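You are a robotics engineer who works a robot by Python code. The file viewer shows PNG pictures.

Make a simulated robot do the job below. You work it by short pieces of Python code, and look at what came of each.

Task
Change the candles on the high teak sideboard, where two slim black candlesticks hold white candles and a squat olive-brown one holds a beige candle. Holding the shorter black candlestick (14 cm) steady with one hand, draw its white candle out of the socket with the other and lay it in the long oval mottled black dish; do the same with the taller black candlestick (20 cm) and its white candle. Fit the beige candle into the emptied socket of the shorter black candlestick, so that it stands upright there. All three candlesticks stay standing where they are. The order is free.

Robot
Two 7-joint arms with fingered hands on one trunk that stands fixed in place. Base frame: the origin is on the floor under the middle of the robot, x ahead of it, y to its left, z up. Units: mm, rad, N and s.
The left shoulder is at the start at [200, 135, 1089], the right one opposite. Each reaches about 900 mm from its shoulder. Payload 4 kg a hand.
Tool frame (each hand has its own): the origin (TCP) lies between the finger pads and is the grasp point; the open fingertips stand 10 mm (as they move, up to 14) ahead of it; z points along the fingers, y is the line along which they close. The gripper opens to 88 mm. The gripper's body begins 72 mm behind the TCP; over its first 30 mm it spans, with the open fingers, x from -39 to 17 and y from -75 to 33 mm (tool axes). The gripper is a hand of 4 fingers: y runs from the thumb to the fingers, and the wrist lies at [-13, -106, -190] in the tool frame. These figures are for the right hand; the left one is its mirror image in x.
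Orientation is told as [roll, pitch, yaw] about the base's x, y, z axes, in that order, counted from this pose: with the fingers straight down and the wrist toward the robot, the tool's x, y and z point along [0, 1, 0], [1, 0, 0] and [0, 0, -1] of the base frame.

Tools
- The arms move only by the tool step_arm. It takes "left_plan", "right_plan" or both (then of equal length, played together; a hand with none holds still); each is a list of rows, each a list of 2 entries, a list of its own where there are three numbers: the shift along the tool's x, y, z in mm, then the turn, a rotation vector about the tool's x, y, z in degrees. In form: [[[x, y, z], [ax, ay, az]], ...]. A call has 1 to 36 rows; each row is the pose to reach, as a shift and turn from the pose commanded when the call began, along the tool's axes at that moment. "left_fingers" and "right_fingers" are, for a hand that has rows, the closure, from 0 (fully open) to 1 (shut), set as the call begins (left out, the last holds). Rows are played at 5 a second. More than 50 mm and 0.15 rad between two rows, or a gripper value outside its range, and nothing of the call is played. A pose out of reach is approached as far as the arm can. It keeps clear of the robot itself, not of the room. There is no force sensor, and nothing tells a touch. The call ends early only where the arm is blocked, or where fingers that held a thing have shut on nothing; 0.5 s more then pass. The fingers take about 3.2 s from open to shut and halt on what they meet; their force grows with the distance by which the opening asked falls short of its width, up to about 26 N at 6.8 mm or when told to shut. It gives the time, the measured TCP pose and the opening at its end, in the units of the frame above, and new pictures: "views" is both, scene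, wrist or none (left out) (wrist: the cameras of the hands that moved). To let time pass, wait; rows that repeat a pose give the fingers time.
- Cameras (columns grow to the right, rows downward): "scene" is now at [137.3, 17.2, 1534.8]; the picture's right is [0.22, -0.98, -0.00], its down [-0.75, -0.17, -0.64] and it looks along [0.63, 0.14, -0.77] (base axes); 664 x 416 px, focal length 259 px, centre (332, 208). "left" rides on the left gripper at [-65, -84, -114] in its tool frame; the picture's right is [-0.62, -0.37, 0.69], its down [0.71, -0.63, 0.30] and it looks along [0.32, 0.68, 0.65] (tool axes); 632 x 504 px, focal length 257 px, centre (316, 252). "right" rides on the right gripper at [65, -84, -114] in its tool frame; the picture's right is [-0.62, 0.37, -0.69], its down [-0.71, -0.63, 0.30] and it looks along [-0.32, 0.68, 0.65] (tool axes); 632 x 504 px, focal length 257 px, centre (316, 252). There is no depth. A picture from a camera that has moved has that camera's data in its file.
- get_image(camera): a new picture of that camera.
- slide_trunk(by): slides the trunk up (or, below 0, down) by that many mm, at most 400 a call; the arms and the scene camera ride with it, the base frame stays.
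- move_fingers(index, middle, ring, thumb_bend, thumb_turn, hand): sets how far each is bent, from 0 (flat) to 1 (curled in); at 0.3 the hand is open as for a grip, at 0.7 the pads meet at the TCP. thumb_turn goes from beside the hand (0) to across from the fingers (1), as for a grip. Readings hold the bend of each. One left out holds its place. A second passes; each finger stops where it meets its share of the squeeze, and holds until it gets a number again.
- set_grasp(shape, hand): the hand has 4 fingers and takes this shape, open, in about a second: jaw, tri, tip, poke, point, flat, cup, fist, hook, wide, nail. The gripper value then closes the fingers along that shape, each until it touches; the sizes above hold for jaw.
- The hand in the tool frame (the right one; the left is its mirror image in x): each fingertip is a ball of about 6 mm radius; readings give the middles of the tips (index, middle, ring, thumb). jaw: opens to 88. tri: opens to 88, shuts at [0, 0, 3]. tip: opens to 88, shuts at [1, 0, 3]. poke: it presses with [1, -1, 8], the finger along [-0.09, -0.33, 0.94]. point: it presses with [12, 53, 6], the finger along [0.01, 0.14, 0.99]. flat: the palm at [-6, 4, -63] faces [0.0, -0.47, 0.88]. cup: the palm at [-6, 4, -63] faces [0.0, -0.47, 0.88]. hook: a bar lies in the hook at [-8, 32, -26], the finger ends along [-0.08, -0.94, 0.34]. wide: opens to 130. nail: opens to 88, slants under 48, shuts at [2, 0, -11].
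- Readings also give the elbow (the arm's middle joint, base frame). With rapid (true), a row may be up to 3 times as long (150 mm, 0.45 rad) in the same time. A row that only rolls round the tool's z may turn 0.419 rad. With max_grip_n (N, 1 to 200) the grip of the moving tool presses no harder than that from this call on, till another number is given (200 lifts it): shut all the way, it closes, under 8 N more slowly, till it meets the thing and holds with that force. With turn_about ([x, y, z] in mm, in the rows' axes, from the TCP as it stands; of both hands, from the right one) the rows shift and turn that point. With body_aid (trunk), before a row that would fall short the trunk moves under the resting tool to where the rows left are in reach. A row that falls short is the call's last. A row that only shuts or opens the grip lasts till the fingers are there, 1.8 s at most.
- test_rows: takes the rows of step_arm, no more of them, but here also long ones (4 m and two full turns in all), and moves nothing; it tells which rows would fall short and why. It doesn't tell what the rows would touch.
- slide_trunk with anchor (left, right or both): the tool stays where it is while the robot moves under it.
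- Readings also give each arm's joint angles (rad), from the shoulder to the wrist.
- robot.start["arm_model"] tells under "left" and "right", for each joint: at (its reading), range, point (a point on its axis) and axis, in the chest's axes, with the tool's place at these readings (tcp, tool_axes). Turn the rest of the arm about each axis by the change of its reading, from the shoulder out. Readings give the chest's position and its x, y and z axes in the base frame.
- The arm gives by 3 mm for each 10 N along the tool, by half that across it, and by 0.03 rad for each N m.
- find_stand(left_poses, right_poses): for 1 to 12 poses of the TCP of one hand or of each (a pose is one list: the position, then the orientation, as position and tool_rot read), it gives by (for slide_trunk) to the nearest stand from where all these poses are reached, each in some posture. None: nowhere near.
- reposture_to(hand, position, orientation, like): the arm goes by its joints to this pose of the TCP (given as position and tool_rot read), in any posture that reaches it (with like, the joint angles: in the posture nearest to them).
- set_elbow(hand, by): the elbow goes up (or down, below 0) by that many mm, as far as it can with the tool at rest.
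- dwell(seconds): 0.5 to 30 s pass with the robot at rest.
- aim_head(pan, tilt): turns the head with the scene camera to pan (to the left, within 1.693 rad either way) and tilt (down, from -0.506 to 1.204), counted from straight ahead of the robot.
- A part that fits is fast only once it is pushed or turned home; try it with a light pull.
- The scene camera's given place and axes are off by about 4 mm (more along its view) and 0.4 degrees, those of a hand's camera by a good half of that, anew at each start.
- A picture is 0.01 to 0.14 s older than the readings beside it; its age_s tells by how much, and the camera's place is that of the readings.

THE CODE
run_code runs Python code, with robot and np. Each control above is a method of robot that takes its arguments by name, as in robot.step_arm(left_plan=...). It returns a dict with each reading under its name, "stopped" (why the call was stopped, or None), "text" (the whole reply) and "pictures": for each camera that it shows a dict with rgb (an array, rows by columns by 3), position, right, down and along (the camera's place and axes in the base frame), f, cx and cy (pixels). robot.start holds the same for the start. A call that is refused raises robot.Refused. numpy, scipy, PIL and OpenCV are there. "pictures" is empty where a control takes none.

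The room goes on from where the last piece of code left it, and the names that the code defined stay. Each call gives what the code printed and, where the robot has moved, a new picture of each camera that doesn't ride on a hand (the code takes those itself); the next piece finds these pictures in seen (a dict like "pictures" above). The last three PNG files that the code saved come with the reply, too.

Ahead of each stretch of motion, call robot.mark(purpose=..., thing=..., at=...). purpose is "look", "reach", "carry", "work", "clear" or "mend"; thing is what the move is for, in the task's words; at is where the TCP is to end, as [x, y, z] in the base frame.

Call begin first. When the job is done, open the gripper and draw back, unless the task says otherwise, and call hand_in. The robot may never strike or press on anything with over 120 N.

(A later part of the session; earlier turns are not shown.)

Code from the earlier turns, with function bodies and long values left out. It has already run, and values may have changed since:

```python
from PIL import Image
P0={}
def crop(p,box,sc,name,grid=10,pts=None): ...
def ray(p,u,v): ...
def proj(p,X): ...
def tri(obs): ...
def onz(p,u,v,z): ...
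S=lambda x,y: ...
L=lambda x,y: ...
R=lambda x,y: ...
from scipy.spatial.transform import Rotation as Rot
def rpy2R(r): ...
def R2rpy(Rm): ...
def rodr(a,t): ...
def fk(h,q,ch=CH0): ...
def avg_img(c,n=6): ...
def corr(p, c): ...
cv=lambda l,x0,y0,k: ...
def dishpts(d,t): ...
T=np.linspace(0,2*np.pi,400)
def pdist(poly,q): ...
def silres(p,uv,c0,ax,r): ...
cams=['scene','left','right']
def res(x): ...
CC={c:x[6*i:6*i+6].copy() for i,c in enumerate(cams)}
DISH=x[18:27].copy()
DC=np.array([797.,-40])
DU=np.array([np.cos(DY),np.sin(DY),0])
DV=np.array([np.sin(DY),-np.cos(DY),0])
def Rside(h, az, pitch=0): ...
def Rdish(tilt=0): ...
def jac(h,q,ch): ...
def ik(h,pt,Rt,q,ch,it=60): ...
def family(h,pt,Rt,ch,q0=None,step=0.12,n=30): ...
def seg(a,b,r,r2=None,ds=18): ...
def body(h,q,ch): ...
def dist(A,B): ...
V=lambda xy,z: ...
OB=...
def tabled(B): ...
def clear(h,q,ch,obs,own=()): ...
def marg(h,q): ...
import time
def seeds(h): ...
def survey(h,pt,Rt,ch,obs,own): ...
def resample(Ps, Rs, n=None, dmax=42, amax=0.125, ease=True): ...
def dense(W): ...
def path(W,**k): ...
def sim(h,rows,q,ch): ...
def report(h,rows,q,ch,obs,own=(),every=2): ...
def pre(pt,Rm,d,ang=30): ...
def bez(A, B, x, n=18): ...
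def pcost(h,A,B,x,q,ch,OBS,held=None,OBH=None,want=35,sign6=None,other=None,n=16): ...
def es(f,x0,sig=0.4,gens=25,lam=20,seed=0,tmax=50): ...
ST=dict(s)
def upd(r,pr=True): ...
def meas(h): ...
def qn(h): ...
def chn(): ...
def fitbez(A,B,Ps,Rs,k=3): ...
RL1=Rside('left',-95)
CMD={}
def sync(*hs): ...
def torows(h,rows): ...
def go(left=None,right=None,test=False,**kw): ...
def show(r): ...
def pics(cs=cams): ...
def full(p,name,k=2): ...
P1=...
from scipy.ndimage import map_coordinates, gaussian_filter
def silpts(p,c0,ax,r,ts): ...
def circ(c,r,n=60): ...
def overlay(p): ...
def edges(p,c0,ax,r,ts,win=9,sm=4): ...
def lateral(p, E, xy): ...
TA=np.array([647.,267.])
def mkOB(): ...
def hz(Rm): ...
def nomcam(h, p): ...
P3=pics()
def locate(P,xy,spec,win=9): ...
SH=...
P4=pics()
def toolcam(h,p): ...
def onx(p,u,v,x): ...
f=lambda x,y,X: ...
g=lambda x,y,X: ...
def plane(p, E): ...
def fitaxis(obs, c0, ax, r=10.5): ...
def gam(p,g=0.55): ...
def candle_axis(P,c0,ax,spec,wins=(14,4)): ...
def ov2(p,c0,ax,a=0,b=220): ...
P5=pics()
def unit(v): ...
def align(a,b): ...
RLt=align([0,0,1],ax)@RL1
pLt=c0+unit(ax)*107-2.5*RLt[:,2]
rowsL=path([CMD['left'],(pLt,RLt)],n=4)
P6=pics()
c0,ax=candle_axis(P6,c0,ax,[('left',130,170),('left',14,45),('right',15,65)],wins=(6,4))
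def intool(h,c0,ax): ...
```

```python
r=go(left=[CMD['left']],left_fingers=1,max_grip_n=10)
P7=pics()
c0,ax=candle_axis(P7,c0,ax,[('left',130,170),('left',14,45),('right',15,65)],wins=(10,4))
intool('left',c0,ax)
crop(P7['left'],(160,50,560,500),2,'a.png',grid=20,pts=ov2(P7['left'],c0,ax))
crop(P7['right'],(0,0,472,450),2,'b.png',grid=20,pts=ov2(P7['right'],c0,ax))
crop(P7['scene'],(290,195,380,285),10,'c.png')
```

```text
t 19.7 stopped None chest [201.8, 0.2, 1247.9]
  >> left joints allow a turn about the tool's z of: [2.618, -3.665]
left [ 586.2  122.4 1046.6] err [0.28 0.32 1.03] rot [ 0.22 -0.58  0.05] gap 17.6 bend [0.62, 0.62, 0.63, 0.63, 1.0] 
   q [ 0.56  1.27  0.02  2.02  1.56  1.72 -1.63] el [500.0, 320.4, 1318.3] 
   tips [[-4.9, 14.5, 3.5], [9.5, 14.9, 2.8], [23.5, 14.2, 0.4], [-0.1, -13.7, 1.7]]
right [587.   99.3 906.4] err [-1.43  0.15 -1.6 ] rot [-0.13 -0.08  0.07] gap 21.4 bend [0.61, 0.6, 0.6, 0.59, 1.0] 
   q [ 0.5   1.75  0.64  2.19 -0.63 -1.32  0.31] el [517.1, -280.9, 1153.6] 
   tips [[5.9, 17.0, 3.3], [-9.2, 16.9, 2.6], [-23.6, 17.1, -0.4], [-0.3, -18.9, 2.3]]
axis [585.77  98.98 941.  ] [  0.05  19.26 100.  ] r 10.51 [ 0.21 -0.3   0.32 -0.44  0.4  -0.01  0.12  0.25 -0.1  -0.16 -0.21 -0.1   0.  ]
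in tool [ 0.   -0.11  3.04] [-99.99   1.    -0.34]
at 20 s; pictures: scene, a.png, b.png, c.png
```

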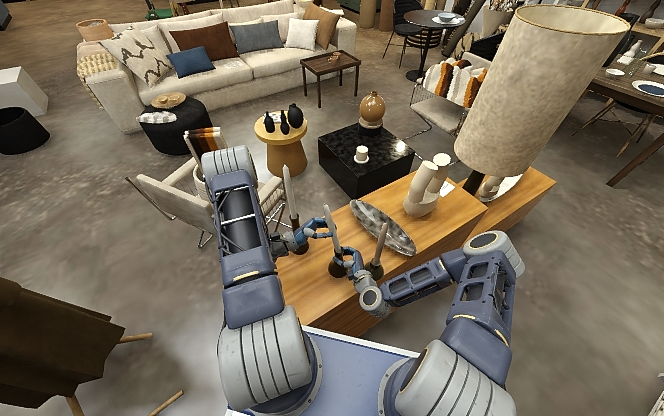

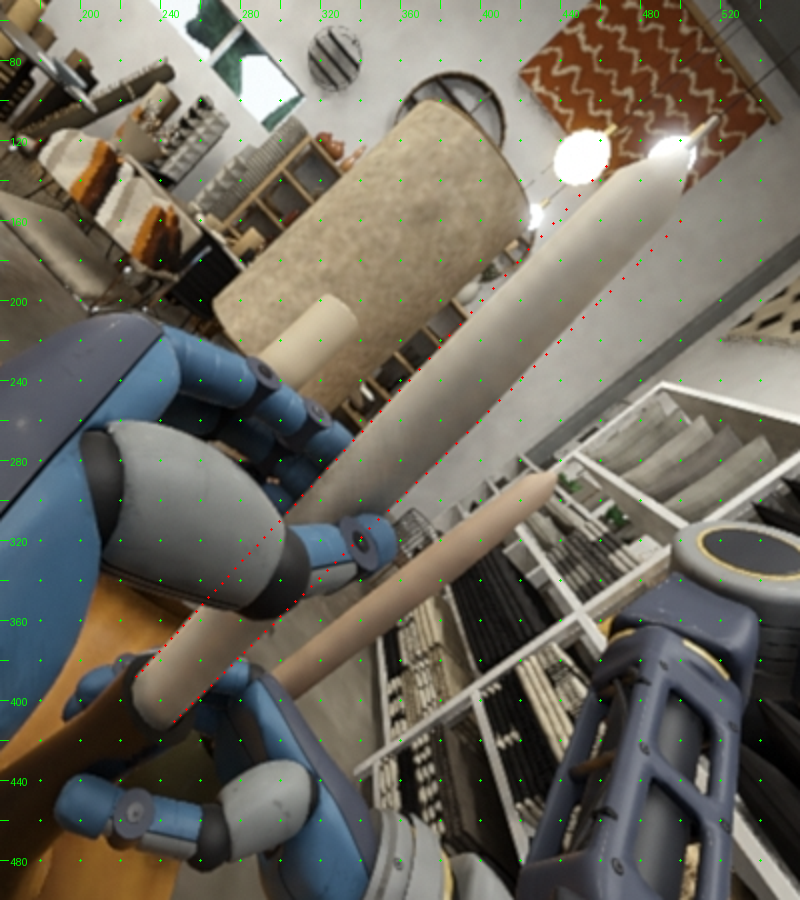

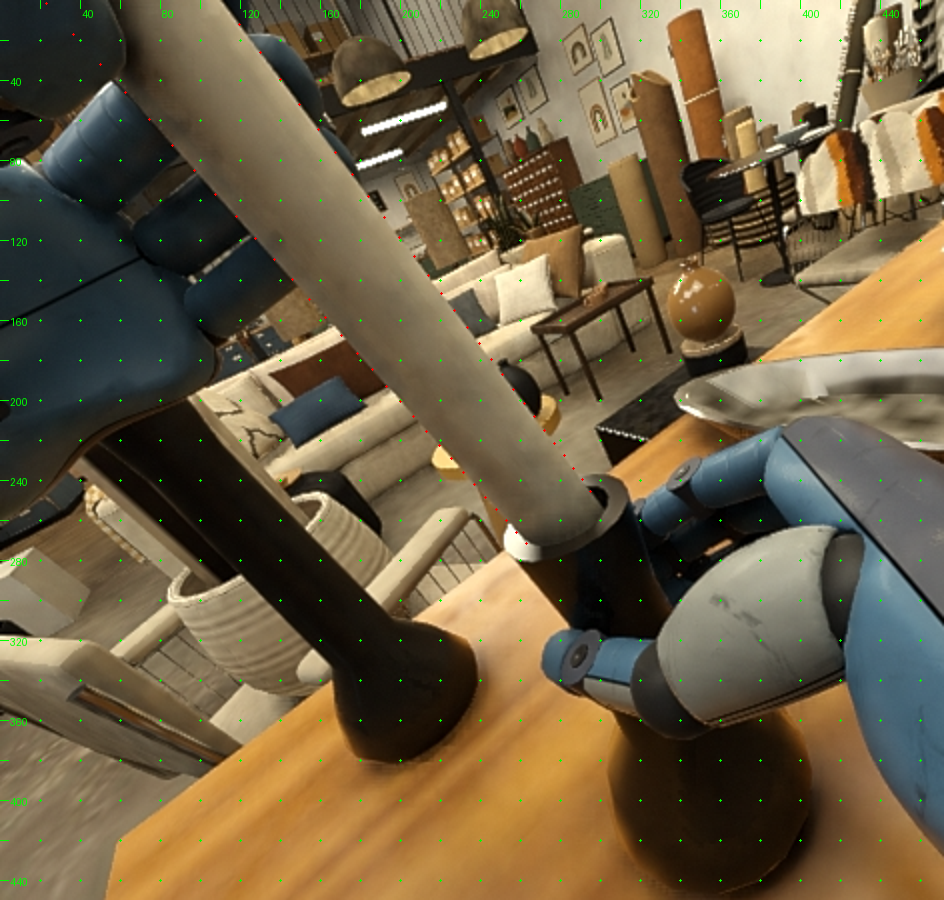

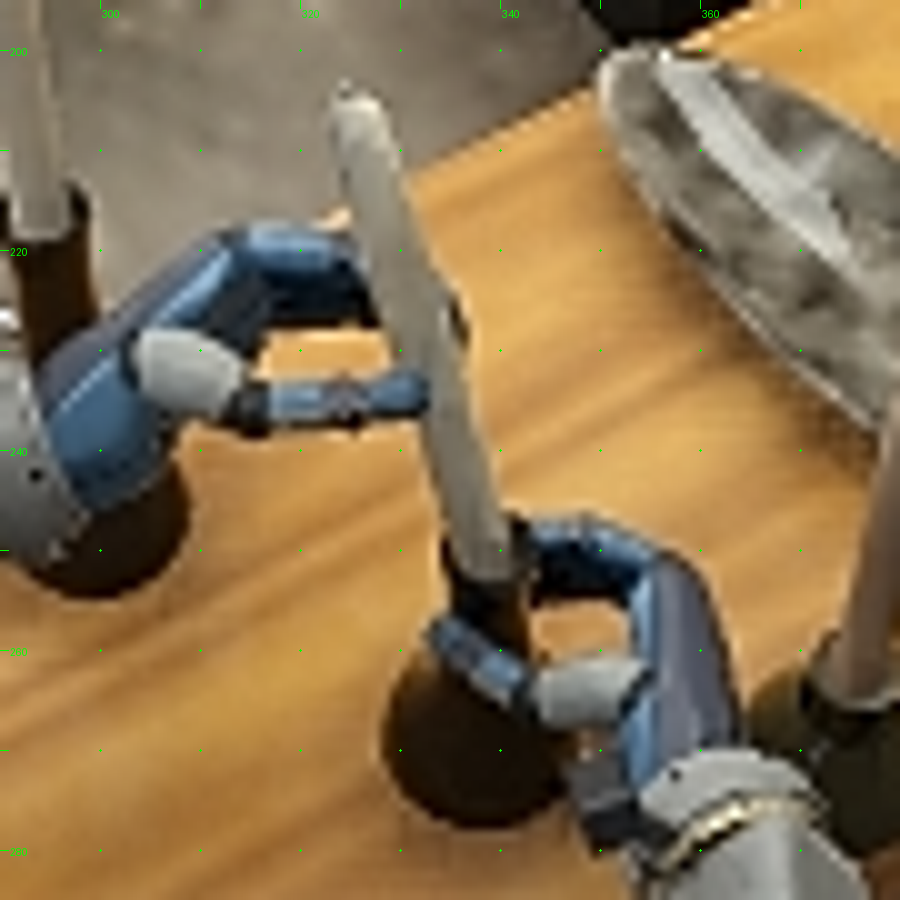

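```python
piv=c0-unit(ax)*11
loc=CMD['left'][1].T@(piv-CMD['left'][0])
rv=Rot.from_matrix(RL1@CMD['left'][1].T).as_rotvec()
rowsL=[]
for f_,dz in[(0.15,0.3),(0.45,1),(0.75,2.5),(0.95,5),(1,9)]:
    Rm=Rot.from_rotvec(rv*f_).as_matrix()@CMD['left'][1];rowsL.append((piv+[0,0,dz]-Rm@loc,Rm))
robot.mark(purpose='work',thing='white candle of the shorter black candlestick (draw out)',at=(rowsL[-1][0]+[0,0,36]).tolist())
r=go(left=rowsL)
P8=pics()
c0,ax=candle_axis(P8,V(SH,941),np.array([0,0,1.]),[('left',140,180),('left',20,50),('right',15,70)],wins=(10,4))
c,a=intool('left',c0,ax)
if abs(c[2]-3)<2.5 and abs(a[2])<0.04 and ST['left_finger_gap']>15:
    p=CMD['left'][0];r=go(left=[(p+[0,0,d_],RL1) for d_ in(5,13,23,31,36)])
    P8=pics()
    c0,ax=candle_axis(P8,c0,ax,[('left',176,216),('left',50,86),('right',45,95)],wins=(10,4))
    c,a=intool('left',c0,ax)
crop(P8['left'],(160,50,560,500),2,'a.png',grid=20,pts=ov2(P8['left'],c0,ax))
crop(P8['right'],(100,50,400,350),4,'b.png',grid=20,pts=ov2(P8['right'],c0,ax))
```

```text
t 21.1 stopped None chest [201.7, 0.2, 1247.9]
  >> left joints allow a turn about the tool's z of: [2.967, -4.014]
left [ 586.    99.1 1056.9] err [ 0.12 -0.56 -0.35] rot [-0.22 -0.44  0.07] gap 16.3 bend [0.62, 0.62, 0.63, 0.64, 1.0] 
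   q [ 0.5   1.14 -0.01  2.14  1.63  1.59 -1.71] el [501.7, 299.0, 1364.6] 
   tips [[-4.9, 14.5, 3.5], [9.5, 14.9, 2.8], [23.5, 14.2, 0.4], [0.1, -14.7, 2.9]]
right [587.   99.3 906.4] err [-1.43  0.15 -1.6 ] rot [-0.13 -0.08  0.18] gap 21.4 bend [0.61, 0.6, 0.6, 0.59, 1.0] 
   q [ 0.5   1.75  0.64  2.19 -0.63 -1.32  0.31] el [517.1, -280.9, 1153.6] 
   tips [[5.9, 17.0, 3.3], [-9.2, 16.9, 2.6], [-23.7, 17.7, 0.6], [-0.3, -18.9, 2.3]]
axis [582.88  96.3  941.  ] [  1.9   -0.04 100.  ] r 10.56 [ 0.41 -0.31  0.4  -0.38  0.58 -0.08  0.25  0.23 -0.17 -0.34 -0.24 -0.35  0.02]
in tool [ 0.   -0.67  2.91] [-99.96   2.7    0.19]
t 22.7 stopped None chest [201.7, 0.2, 1247.9]
  >> left joints allow a turn about the tool's z of: [3.142, -4.014]
left [ 586.4   98.3 1095.3] err [ 0.52 -1.36  2.05] rot [-0.2  -0.21  0.24] gap 16.3 bend [0.62, 0.62, 0.64, 0.64, 1.0] 
   q [ 0.5   1.03 -0.    2.2   1.63  1.59 -1.66] el [487.9, 291.4, 1403.2] 
   tips [[-4.9, 14.5, 3.5], [9.5, 14.9, 2.8], [23.4, 13.6, 0.0], [-1.5, -13.8, 3.6]]
right [587.   99.3 906.4] err [-1.43  0.15 -1.6 ] rot [-0.13 -0.08  0.18] gap 21.3 bend [0.6, 0.6, 0.6, 0.59, 1.0] 
   q [ 0.5   1.75  0.64  2.19 -0.63 -1.32  0.31] el [517.1, -280.9, 1153.6] 
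   tips [[5.9, 17.0, 3.3], [-9.2, 16.9, 2.6], [-23.7, 17.7, 0.6], [-0.3, -18.9, 2.3]]
axis [577.85  89.82 941.  ] [  4.33   4.34 100.  ] r 10.63 [-0.46  0.64  0.45 -0.11  0.46 -0.11 -0.02  0.12 -0.36 -0.08 -0.28 -0.23  0.04]
in tool [ 0.   -1.72  1.93] [-99.81   4.34  -4.36]
at 23 s; pictures: scene, a.png, b.png
```

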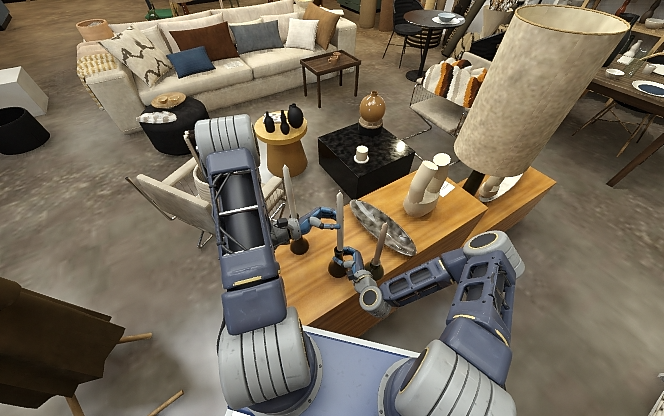

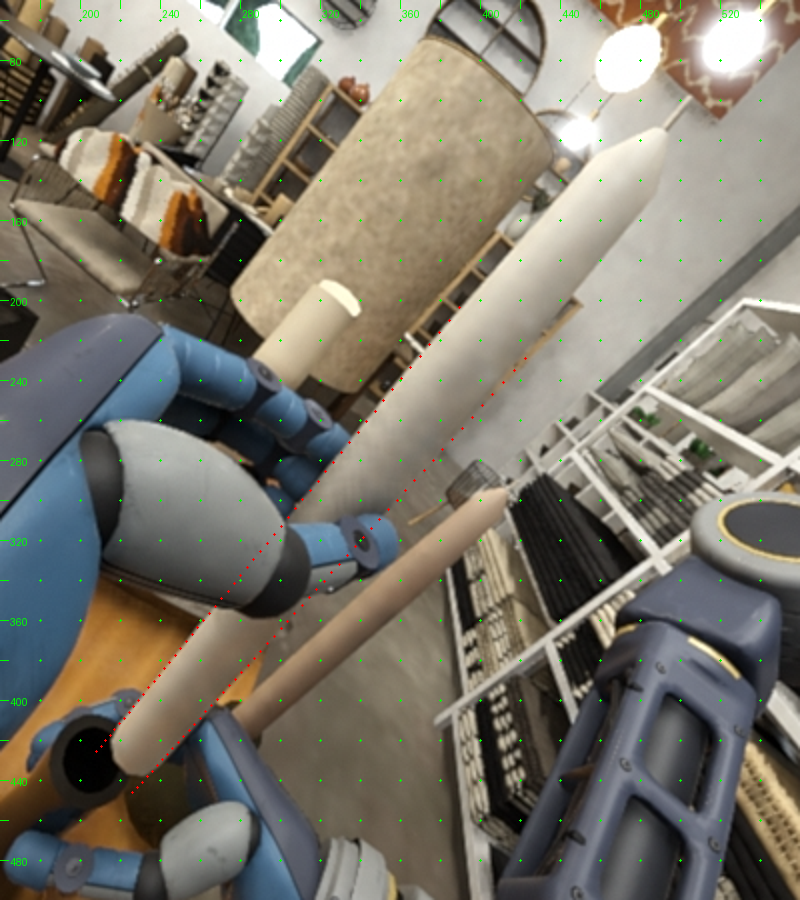

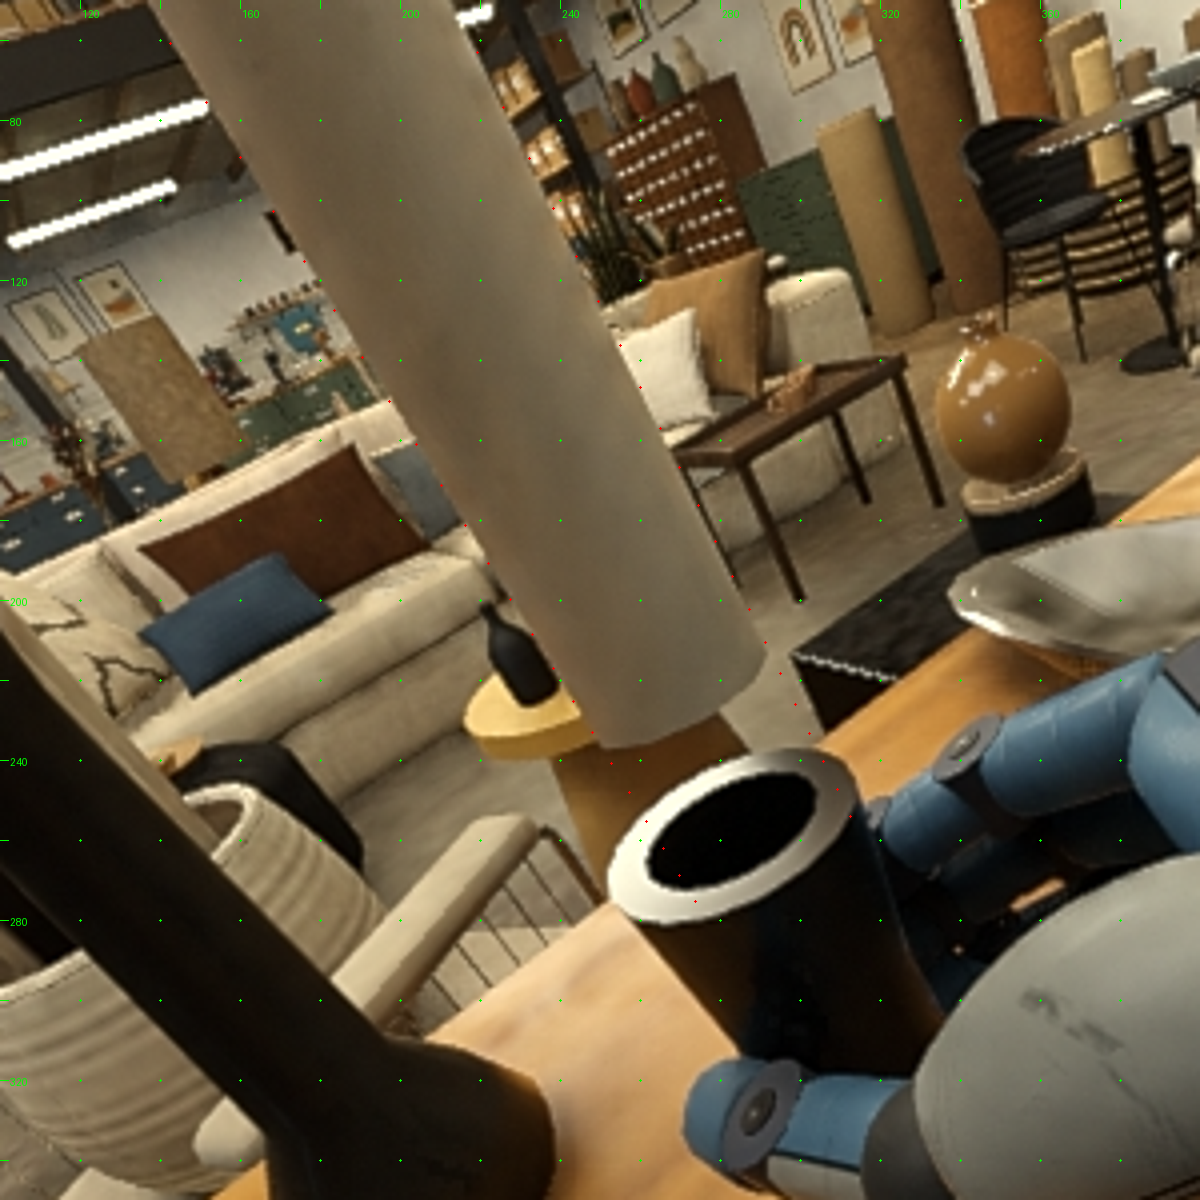

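```python
def heldline(p,c,a,h='left',w=6):
    # candle edges in the hand camera, in tool coordinates
    q=toolcam(h,p);return np.vstack([edges(q,c,a,10.5,np.linspace(25,65,60),w),edges(q,c,a,10.5,np.linspace(-105,-70,60),w)])
E0=heldline(P8['left'],c,a)
for i in range(3):
    time.sleep(0.8)
    p=robot.get_image(camera='left')['pictures']['left'];print((heldline(p,c,a)-E0)[:,0])
P9=pics()
c0,ax=candle_axis(P9,c0,ax,[('left',176,216),('left',50,86),('right',45,95)],wins=(10,4))
c,a=intool('left',c0,ax)
def along(p,uv,c0,ax):
    o,d=ray(p,*uv);t=np.linalg.lstsq(np.c_[unit(ax),-d],o-c0,rcond=None)[0];return t[0]
print('bottom',along(P8['right'],(100+680/4,50+697/4),c0,ax),'top',along(P8['left'],(160+664/2,50+128/2),c0,ax))
```

```text
[0. 0. 0. 0. 0. 0. 0. 0.]
[0. 0. 0. 0. 0. 0. 0. 0.]
[0. 0. 0. 0. 0. 0. 0. 0.]
axis [577.78  89.84 941.  ] [  4.38   4.3  100.  ] r 10.62 [-0.44  0.68  0.48 -0.08  0.42 -0.13 -0.12  0.16 -0.38 -0.06 -0.27 -0.24  0.04]
in tool [ 0.   -1.71  1.97] [-99.81   4.4   -4.32]
bottom 22.688424178805885 top 272.77856673859895
at 23 s; pictures: none, as the robot has not moved
```

```python
import cv2
held1=(c.copy(),a.copy())
def rect(p,z,us,vs):
    U,W=np.meshgrid(us,vs);X=V(DC,0)+U[...,None]*DU+W[...,None]*DV;X[...,2]=z
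    uv=proj(p,X)
    return np.stack([map_coordinates(p['rgb'][...,k].astype(float),[uv[...,1]-.5,uv[...,0]-.5],order=3,mode='nearest') for k in range(3)],-1)
us=np.arange(-200,200,0.4);vs=np.arange(75,-75,-0.4)
ims=[rect(corr(P0[c_],CC[c_]),810,us,vs) for c_ in cams]
Image.fromarray(np.clip(np.vstack(ims),0,255).astype(np.uint8)).save('a.png')
crop(P1['right'],(300,150,600,260),5,'b.png',pts=proj(P1['right'],dishpts(DISH,T[::4])))
crop(P9['right'],(320,140,632,260),5,'c.png',pts=proj(P9['right'],dishpts(DISH,T[::4])))
for u0,v0 in[(-120,0),(-90,0),(-60,0),(-30,0),(0,0),(0,25),(30,0),(60,0),(90,0),(120,0)]:
    us=np.arange(u0-25,u0+25,2.);vs=np.arange(v0-14,v0+14,2.);out=[]
    zs=np.arange(795,842,2.)
    for z in zs:
        I=[rect(corr(P0[c_],CC[c_]),z,us,vs).mean(2).ravel() for c_ in cams];C=np.corrcoef(I);out.append([C[0,1],C[0,2],C[1,2]])
    out=np.array(out);print(u0,v0,zs[out.argmax(0)],out.max(0),zs[out.sum(1).argmax()])
```

```text
-120 0 [841. 833. 811.] [0.32 0.42 0.28] 835.0
-90 0 [803. 801. 807.] [0.66 0.41 0.8 ] 803.0
-60 0 [807. 831. 805.] [0.48 0.44 0.5 ] 805.0
-30 0 [839. 831. 805.] [0.47 0.32 0.7 ] 829.0
0 0 [833. 817. 831.] [0.49 0.61 0.62] 831.0
0 25 [811. 825. 811.] [0.53 0.33 0.3 ] 817.0
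30 0 [801. 821. 819.] [0.6  0.87 0.45] 819.0
60 0 [811. 819. 819.] [0.87 0.88 0.83] 817.0
90 0 [831. 825. 831.] [0.89 0.93 0.9 ] 829.0
120 0 [831. 831. 829.] [0.96 0.94 0.92] 831.0
at 23 s; pictures: a.png, b.png, c.png
```

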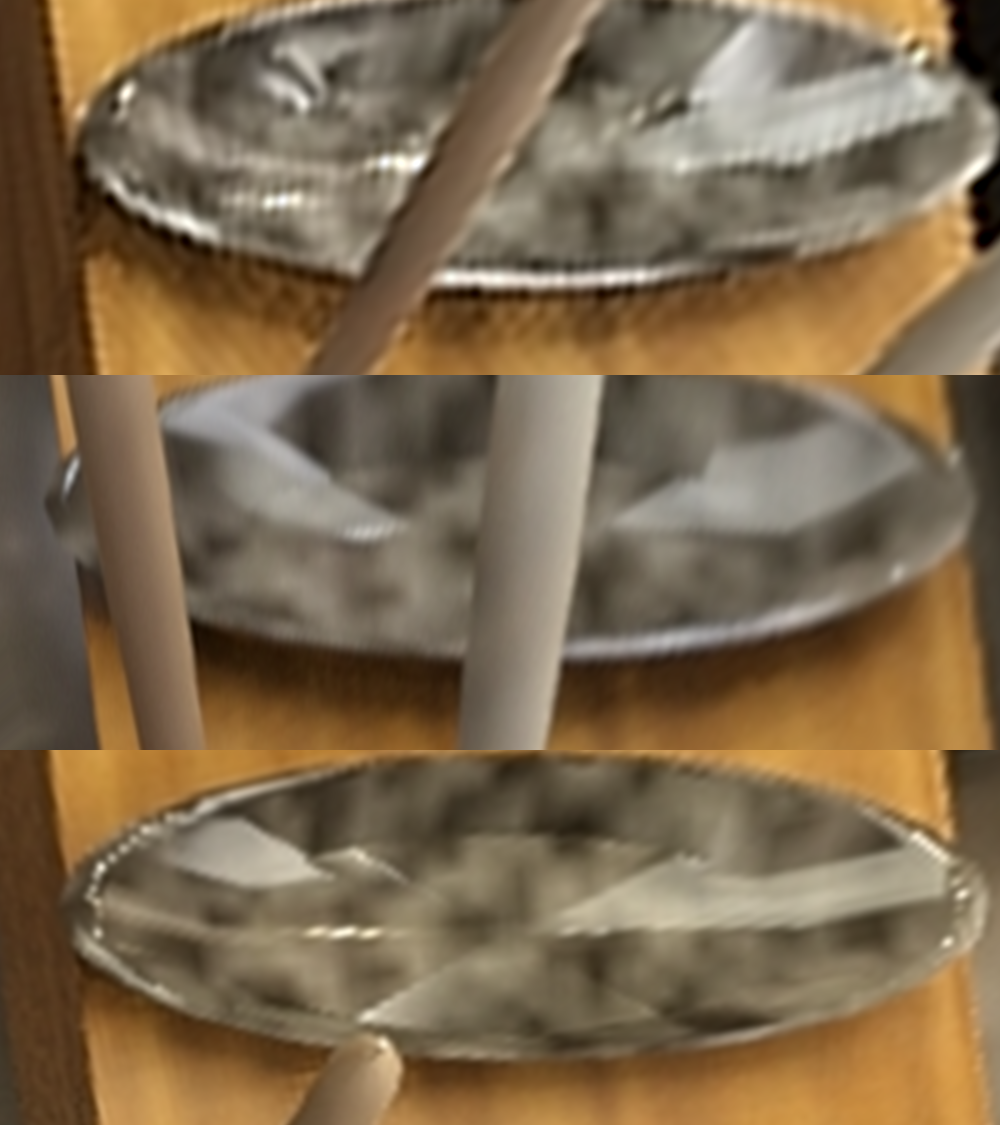

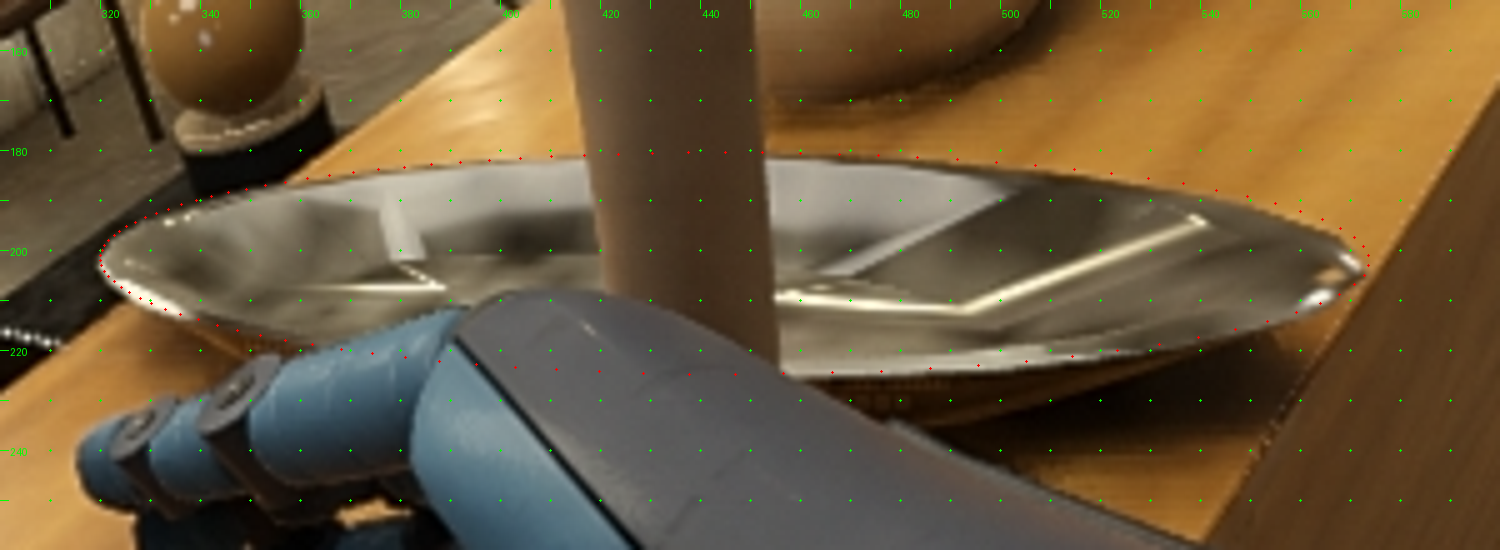

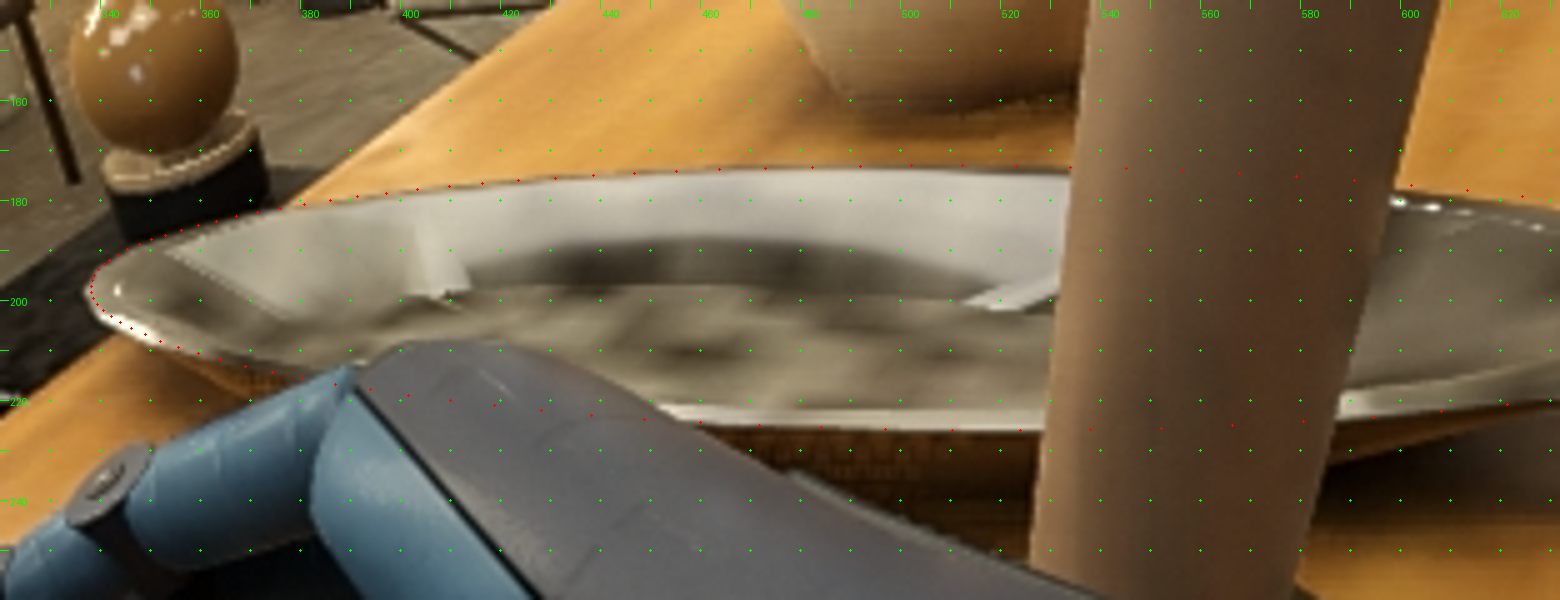

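```python
DC=np.array([800.,-39.])
def dishpose(c,a,mid,v,z,tilt=15,u=0):
    # c,a: candle point and upward axis in the tool; mid: tool x of its middle
    Rm=Rdish(tilt);Rm=align(Rm@(-a),DU)@Rm
    m=c+a*(mid/a[0]);return V(DC,z)+v*DV+u*DU-Rm@m,Rm
def heldS(c,a,x0=130,x1=-128): return seg(c+a*x0/a[0],c+a*x1/a[0],10.5,ds=14)
bR=body('right',qn('right'),chn());OB['Rarm']=np.vstack([bR['arm'],bR['hand'],bR['fing']])
obs=['shS','taS','taC','sqS','sqC','vase','Rarm']
OBS=np.vstack([OB[k][::2] for k in obs])
AL=CMD['left'];BL=dishpose(c,a,5,-4,880,tilt=13)
H=heldS(c,a)
cL,xL=es(lambda x:pcost('left',AL,BL,x,qn('left'),chn(),OBS,held=H,sign6=5,want=50),np.zeros(12),sig=0.3,gens=60,tmax=40);print(cL,xL)
rowsL=resample(*bez(AL,BL,xL,80),dmax=35,amax=0.11);QL=report('left',rowsL,qn('left'),chn(),obs,every=1)
print([round(dist(np.c_[H[:,:3]@Rm.T+p,H[:,3]],OBS)) for p,Rm in rowsL])
dn=path([BL,dishpose(c,a,5,-4,826,tilt=13)],n=4)
report('left',dn,QL[-1],chn(),obs)
go(left=rowsL+dn,test=True)
```

```text
5.024146250334754 [ 0.01  0.58  1.43  3.13  0.01  0.95  0.2  -0.03 -0.19 -0.64  0.18  0.34]
0 [ 587.  100. 1095.] [ 0.49  1.   -0.02  2.21  1.64  1.56 -1.66] m0.36  (61, 'taC') el [ 486.  287. 1411.] wr [ 497.  298. 1090.]
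1 [ 590.  100. 1097.] [ 0.47  0.95 -0.04  2.23  1.66  1.5  -1.68] m0.33  (59, 'taC') el [ 481.  277. 1429.] wr [ 498.  297. 1109.]
2 [ 594.  100. 1100.] [ 0.43  0.88 -0.06  2.26  1.69  1.43 -1.7 ] m0.30  (57, 'taC') el [ 472.  264. 1451.] wr [ 500.  294. 1132.]
3 [ 598.  100. 1103.] [ 0.4   0.81 -0.08  2.29  1.72  1.35 -1.71] m0.28  (55, 'taC') el [ 463.  249. 1471.] wr [ 502.  289. 1154.]
4 [ 603.  100. 1105.] [ 0.36  0.74 -0.1   2.31  1.75  1.27 -1.72] m0.26  (54, 'taC') el [ 453.  233. 1489.] wr [ 505.  282. 1175.]
5 [ 608.   99. 1106.] [ 0.31  0.68 -0.12  2.32  1.78  1.18 -1.73] m0.25  (53, 'taC') el [ 443.  217. 1505.] wr [ 509.  272. 1195.]
6 [ 614.   98. 1107.] [ 0.26  0.63 -0.14  2.33  1.81  1.08 -1.74] m0.24  (52, 'taC') el [ 432.  202. 1519.] wr [ 514.  260. 1213.]
7 [ 620.   97. 1107.] [ 0.2   0.58 -0.15  2.33  1.84  0.97 -1.75] m0.24  (52, 'taC') el [ 423.  186. 1530.] wr [ 521.  246. 1230.]
8 [ 627.   94. 1105.] [ 0.14  0.54 -0.16  2.32  1.86  0.85 -1.76] m0.25  (49, 'taC') el [ 414.  172. 1539.] wr [ 529.  230. 1244.]
9 [ 636.   91. 1101.] [ 0.08  0.52 -0.16  2.3   1.88  0.73 -1.76] m0.27  (48, 'taC') el [ 410.  158. 1543.] wr [ 540.  212. 1255.]
10 [ 647.   85. 1094.] [ 0.02  0.52 -0.16  2.26  1.89  0.61 -1.75] m0.31  (50, 'taC') el [ 410.  145. 1544.] wr [ 556.  192. 1261.]
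11 [ 661.   77. 1081.] [-0.04  0.55 -0.16  2.19  1.87  0.49 -1.73] m0.37  (55, 'taC') el [ 419.  132. 1537.] wr [ 577.  169. 1260.]
12 [ 680.   64. 1059.] [-0.08  0.62 -0.13  2.09  1.78  0.41 -1.66] m0.47  (65, 'taC') el [ 440.  121. 1520.] wr [ 606.  147. 1246.]
13 [ 698.   50. 1035.] [-0.09  0.71 -0.11  1.99  1.67  0.39 -1.59] m0.57  (71, 'sqC') el [ 463.  114. 1498.] wr [ 634.  132. 1225.]
14 [ 714.   35. 1009.] [-0.1   0.81 -0.1   1.89  1.58  0.41 -1.54] m0.68  (56, 'sqC') el [ 485.  109. 1472.] wr [ 659.  122. 1201.]
15 [730.  21. 983.] [-0.12  0.9  -0.09  1.78  1.51  0.44 -1.52] m0.79  (49, 'sqC') el [ 504.  103. 1444.] wr [ 682.  112. 1175.]
16 [745.   7. 958.] [-0.13  0.99 -0.09  1.67  1.45  0.47 -1.52] m0.90  (52, 'sqC') el [ 520.   96. 1414.] wr [ 703.  101. 1149.]
17 [760.  -8. 932.] [-0.16  1.08 -0.1   1.55  1.39  0.48 -1.52] m0.98  (58, 'sqC') el [ 532.   84. 1385.] wr [ 722.   85. 1126.]
18 [772. -20. 912.] [-0.21  1.15 -0.12  1.45  1.33  0.47 -1.52] m0.91  (61, 'sqC') el [ 538.   69. 1362.] wr [ 737.   66. 1109.]
19 [782. -30. 898.] [-0.26  1.2  -0.16  1.38  1.27  0.45 -1.49] m0.86  (64, 'sqC') el [ 539.   50. 1346.] wr [ 746.   45. 1099.]
20 [790. -37. 888.] [-0.33  1.23 -0.22  1.32  1.21  0.43 -1.44] m0.82  (67, 'sqC') el [ 536.   28. 1333.] wr [ 751.   23. 1094.]
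21 [794. -40. 883.] [-0.38  1.26 -0.27  1.29  1.17  0.42 -1.4 ] m0.80  (60, 'sqC') el [ 533.   13. 1326.] wr [ 753.    8. 1092.]
22 [795. -42. 882.] [-0.4   1.27 -0.29  1.28  1.16  0.42 -1.38] m0.79  (57, 'sqC') el [ 531.    5. 1323.] wr [ 753.    2. 1091.]
[18, 22, 31, 43, 56, 69, 79, 70, 64, 56, 51, 48, 55, 67, 79, 89, 100, 111, 120, 123, 119, 117, 116]
0 [795. -42. 871.] [-0.4   1.29 -0.28  1.27  1.16  0.41 -1.39] m0.77  (52, 'sqC') el [ 533.    6. 1315.] wr [ 753.    2. 1081.]
2 [795. -42. 835.] [-0.38  1.37 -0.25  1.2   1.18  0.38 -1.41] m0.69  (35, 'sqC') el [ 539.   10. 1284.] wr [ 753.    2. 1044.]
3 [795. -42. 828.] [-0.38  1.39 -0.25  1.18  1.18  0.38 -1.41] m0.67  (31, 'sqC') el [ 540.   11. 1277.] wr [ 753.    2. 1037.]
every row is in reach
at 23 s; pictures: scene
```

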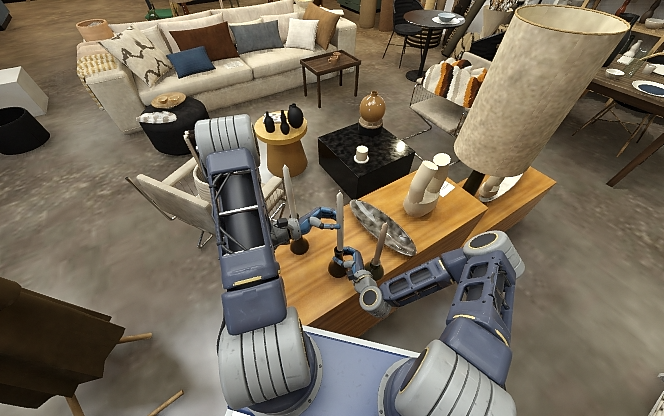

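```python
robot.mark(purpose='carry',thing='white candle to the oval dish',at=dishpose(c,a,5,-4,826,tilt=13)[0].tolist())
r=go(left=rowsL)
P10=pics()
def heldworld(c,a,h='left'): pp,Rm=meas(h);return pp+Rm@c,Rm@a
def ov3(p):
    cw,aw=heldworld(c,a)
    return np.vstack(silpts(p,cw,aw,10.5,np.arange(-130,121,5))+[proj(p,dishpts(DISH,T[::4]))])
crop(P10['left'],(0,0,632,504),2,'a.png',grid=20,pts=ov3(P10['left']))
crop(P10['right'],(300,50,632,280),4,'b.png',grid=20,pts=ov3(P10['right']))
print(clear('left',qn('left'),chn(),obs))
```

```text
t 27.7 stopped None chest [202.0, -0.2, 1248.2]
  >> left joints allow a turn about the tool's z of: [1.047, -0.873]
left [796.  -42.5 883.6] err [ 0.65 -0.56  2.06] rot [-0.16 -0.36 -0.03] gap 16.3 bend [0.62, 0.62, 0.64, 0.63, 1.0] 
   q [-0.4   1.26 -0.28  1.29  1.16  0.41 -1.4 ] el [531.0, 7.8, 1327.0] 
   tips [[-4.9, 14.5, 3.5], [9.3, 15.3, 2.4], [23.4, 13.6, 0.0], [-1.2, -14.5, 1.8]]
right [587.1  99.2 906.5] err [-1.33  0.05 -1.5 ] rot [-0.13 -0.08  0.18] gap 20.3 bend [0.6, 0.6, 0.6, 0.59, 1.0] 
   q [ 0.5   1.75  0.64  2.19 -0.63 -1.32  0.31] el [517.1, -280.9, 1153.6] 
   tips [[5.9, 17.0, 3.3], [-9.9, 16.7, 2.6], [-23.7, 17.7, 0.6], [-0.3, -18.9, 2.3]]
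(59, 'sqC')
at 28 s; pictures: scene, a.png, b.png
```

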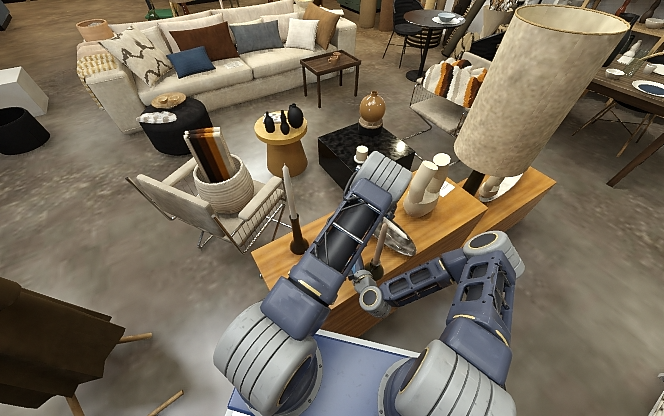

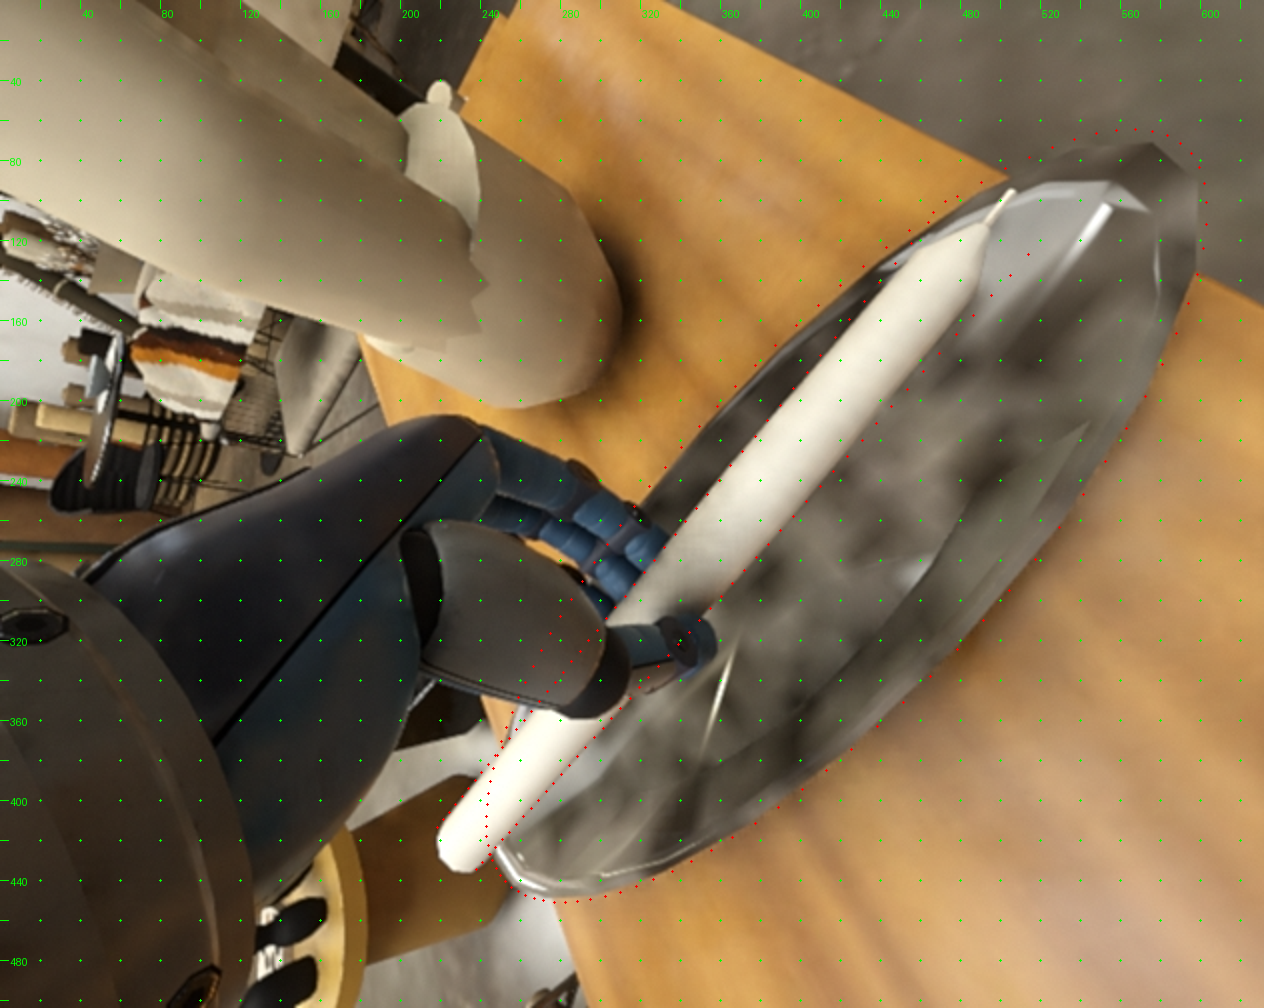

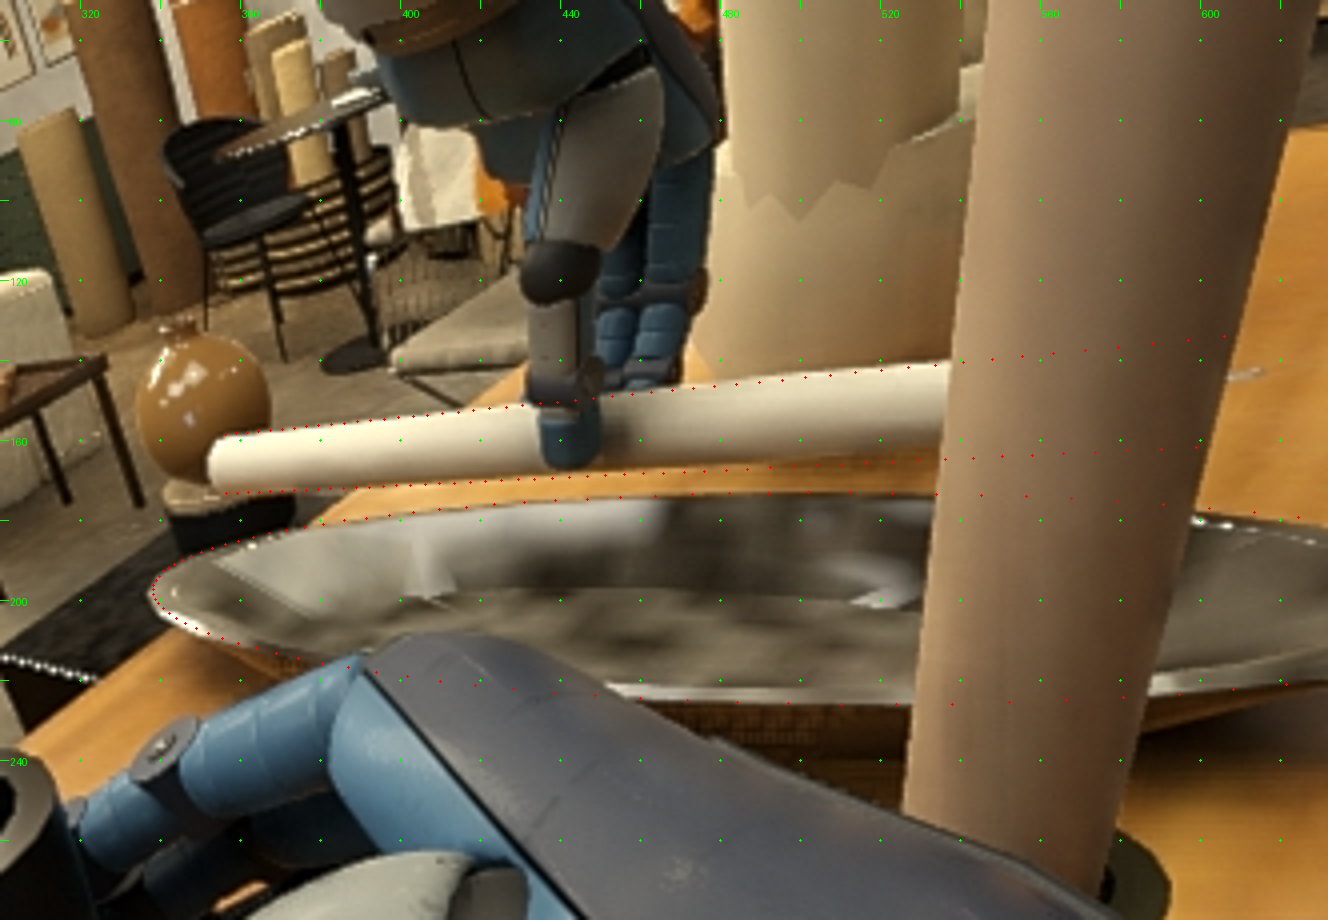

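```python
for z in(804,808,812,816,820):
    o=[]
    for p,uv in[(P10['left'],(900/2,608/2)),(P10['left'],(800/2,700/2)),(P10['left'],(700/2,765/2)),(P10['right'],(300+560/4,50+589/4)),(P10['right'],(300+700/4,50+594/4)),(P0['right'],(100+905/8,170+530/8)),(P0['right'],(100+935/8,170+660/8))]:
        X=onz(p,*uv,z)-V(DC,z);o.append([X@DU,X@DV])
    print(z,np.array(o).round().tolist())
for u0,v0 in[(-130,-15),(-110,-10),(-90,-10),(-60,-10),(-30,-10),(0,-10),(30,-10)]:
    us=np.arange(u0-20,u0+20,2.);vs=np.arange(v0-14,v0+14,2.);out=[]
    zs=np.arange(790,842,1.)
    for z in zs:
        I=[rect(p,z,us,vs).mean(2).ravel() for p in (P10['left'],P0['right'],P0['left'],P1['right'])];C=np.corrcoef(I);out.append(C[0,1:])
    out=np.array(out);print(u0,v0,zs[out.argmax(0)],out.max(0))
```

```text
804 [[-39.0, -37.0], [13.0, -37.0], [68.0, -29.0], [30.0, 47.0], [-16.0, 46.0], [34.0, 42.0], [-12.0, 43.0]]
808 [[-40.0, -38.0], [11.0, -37.0], [65.0, -29.0], [27.0, 40.0], [-19.0, 39.0], [33.0, 40.0], [-13.0, 41.0]]
812 [[-40.0, -38.0], [10.0, -38.0], [63.0, -30.0], [24.0, 34.0], [-21.0, 33.0], [32.0, 38.0], [-14.0, 39.0]]
816 [[-41.0, -39.0], [8.0, -38.0], [60.0, -31.0], [21.0, 27.0], [-23.0, 26.0], [30.0, 36.0], [-15.0, 37.0]]
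820 [[-42.0, -39.0], [6.0, -39.0], [57.0, -31.0], [18.0, 20.0], [-25.0, 19.0], [29.0, 34.0], [-16.0, 35.0]]
-130 -15 [821. 824. 797.] [0.57 0.39 0.66]
-110 -10 [818. 812. 808.] [0.89 0.85 0.5 ]
-90 -10 [805. 809. 809.] [0.89 0.91 0.8 ]
-60 -10 [803. 809. 809.] [0.78 0.77 0.59]
-30 -10 [824. 812. 841.] [ 0.95  0.77 -0.11]
0 -10 [813. 815. 815.] [0.88 0.21 0.31]
30 -10 [791. 804. 838.] [-0.    0.02  0.38]
at 28 s; pictures: none, as the robot has not moved
```

```python
tgt=dishpose(c,a,5,-6,822,tilt=13,u=-3)
robot.mark(purpose='carry',thing='white candle to the oval dish',at=tgt[0].tolist())
r=go(left=path([CMD['left'],tgt],n=6))
P11=pics()
crop(P11['left'],(0,0,632,504),2,'a.png',grid=20,pts=ov3(P11['left']))
crop(P11['right'],(300,50,632,280),4,'b.png',grid=20,pts=ov3(P11['right']))
print(clear('left',qn('left'),chn(),obs));print(heldline(P11['left'],c,a)-heldline(P10['left'],c,a))
```

```text
t 29.2 stopped None chest [200.1, -0.7, 1249.4]
  >> left joints allow a turn about the tool's z of: [0.873, -0.524]
left [800.1 -48.  839.1] err [ 8.17 -4.89 15.56] rot [-0.79 -1.11  0.03] gap 19.2 bend [0.7, 0.67, 0.66, 0.61, 1.0] 
   q [-0.36  1.36 -0.22  1.2   1.18  0.35 -1.44] el [541.5, 14.7, 1291.9] 
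   tips [[-5.7, 9.6, 1.2], [8.7, 11.1, 1.9], [22.5, 12.5, -1.6], [0.6, -17.5, 3.0]]
right [587.   99.2 906.4] err [-1.43  0.05 -1.6 ] rot [-0.08 -0.1   0.18] gap 20.3 bend [0.6, 0.6, 0.6, 0.59, 1.0] 
   q [ 0.5   1.75  0.64  2.18 -0.63 -1.32  0.31] el [518.4, -280.8, 1154.1] 
   tips [[5.9, 17.0, 3.3], [-9.9, 16.7, 2.6], [-23.7, 17.7, 0.6], [-0.3, -18.9, 2.3]]
(36, 'sqC')
[[ 2.52  2.28]
 [ 3.41  3.08]
 [ 1.86  1.52]
 [ 3.1   2.53]
 [ 4.45  4.02]
 [ 5.05  4.56]
 [-0.15 -0.13]
 [-0.15 -0.13]]
at 29 s; pictures: scene, a.png, b.png
```

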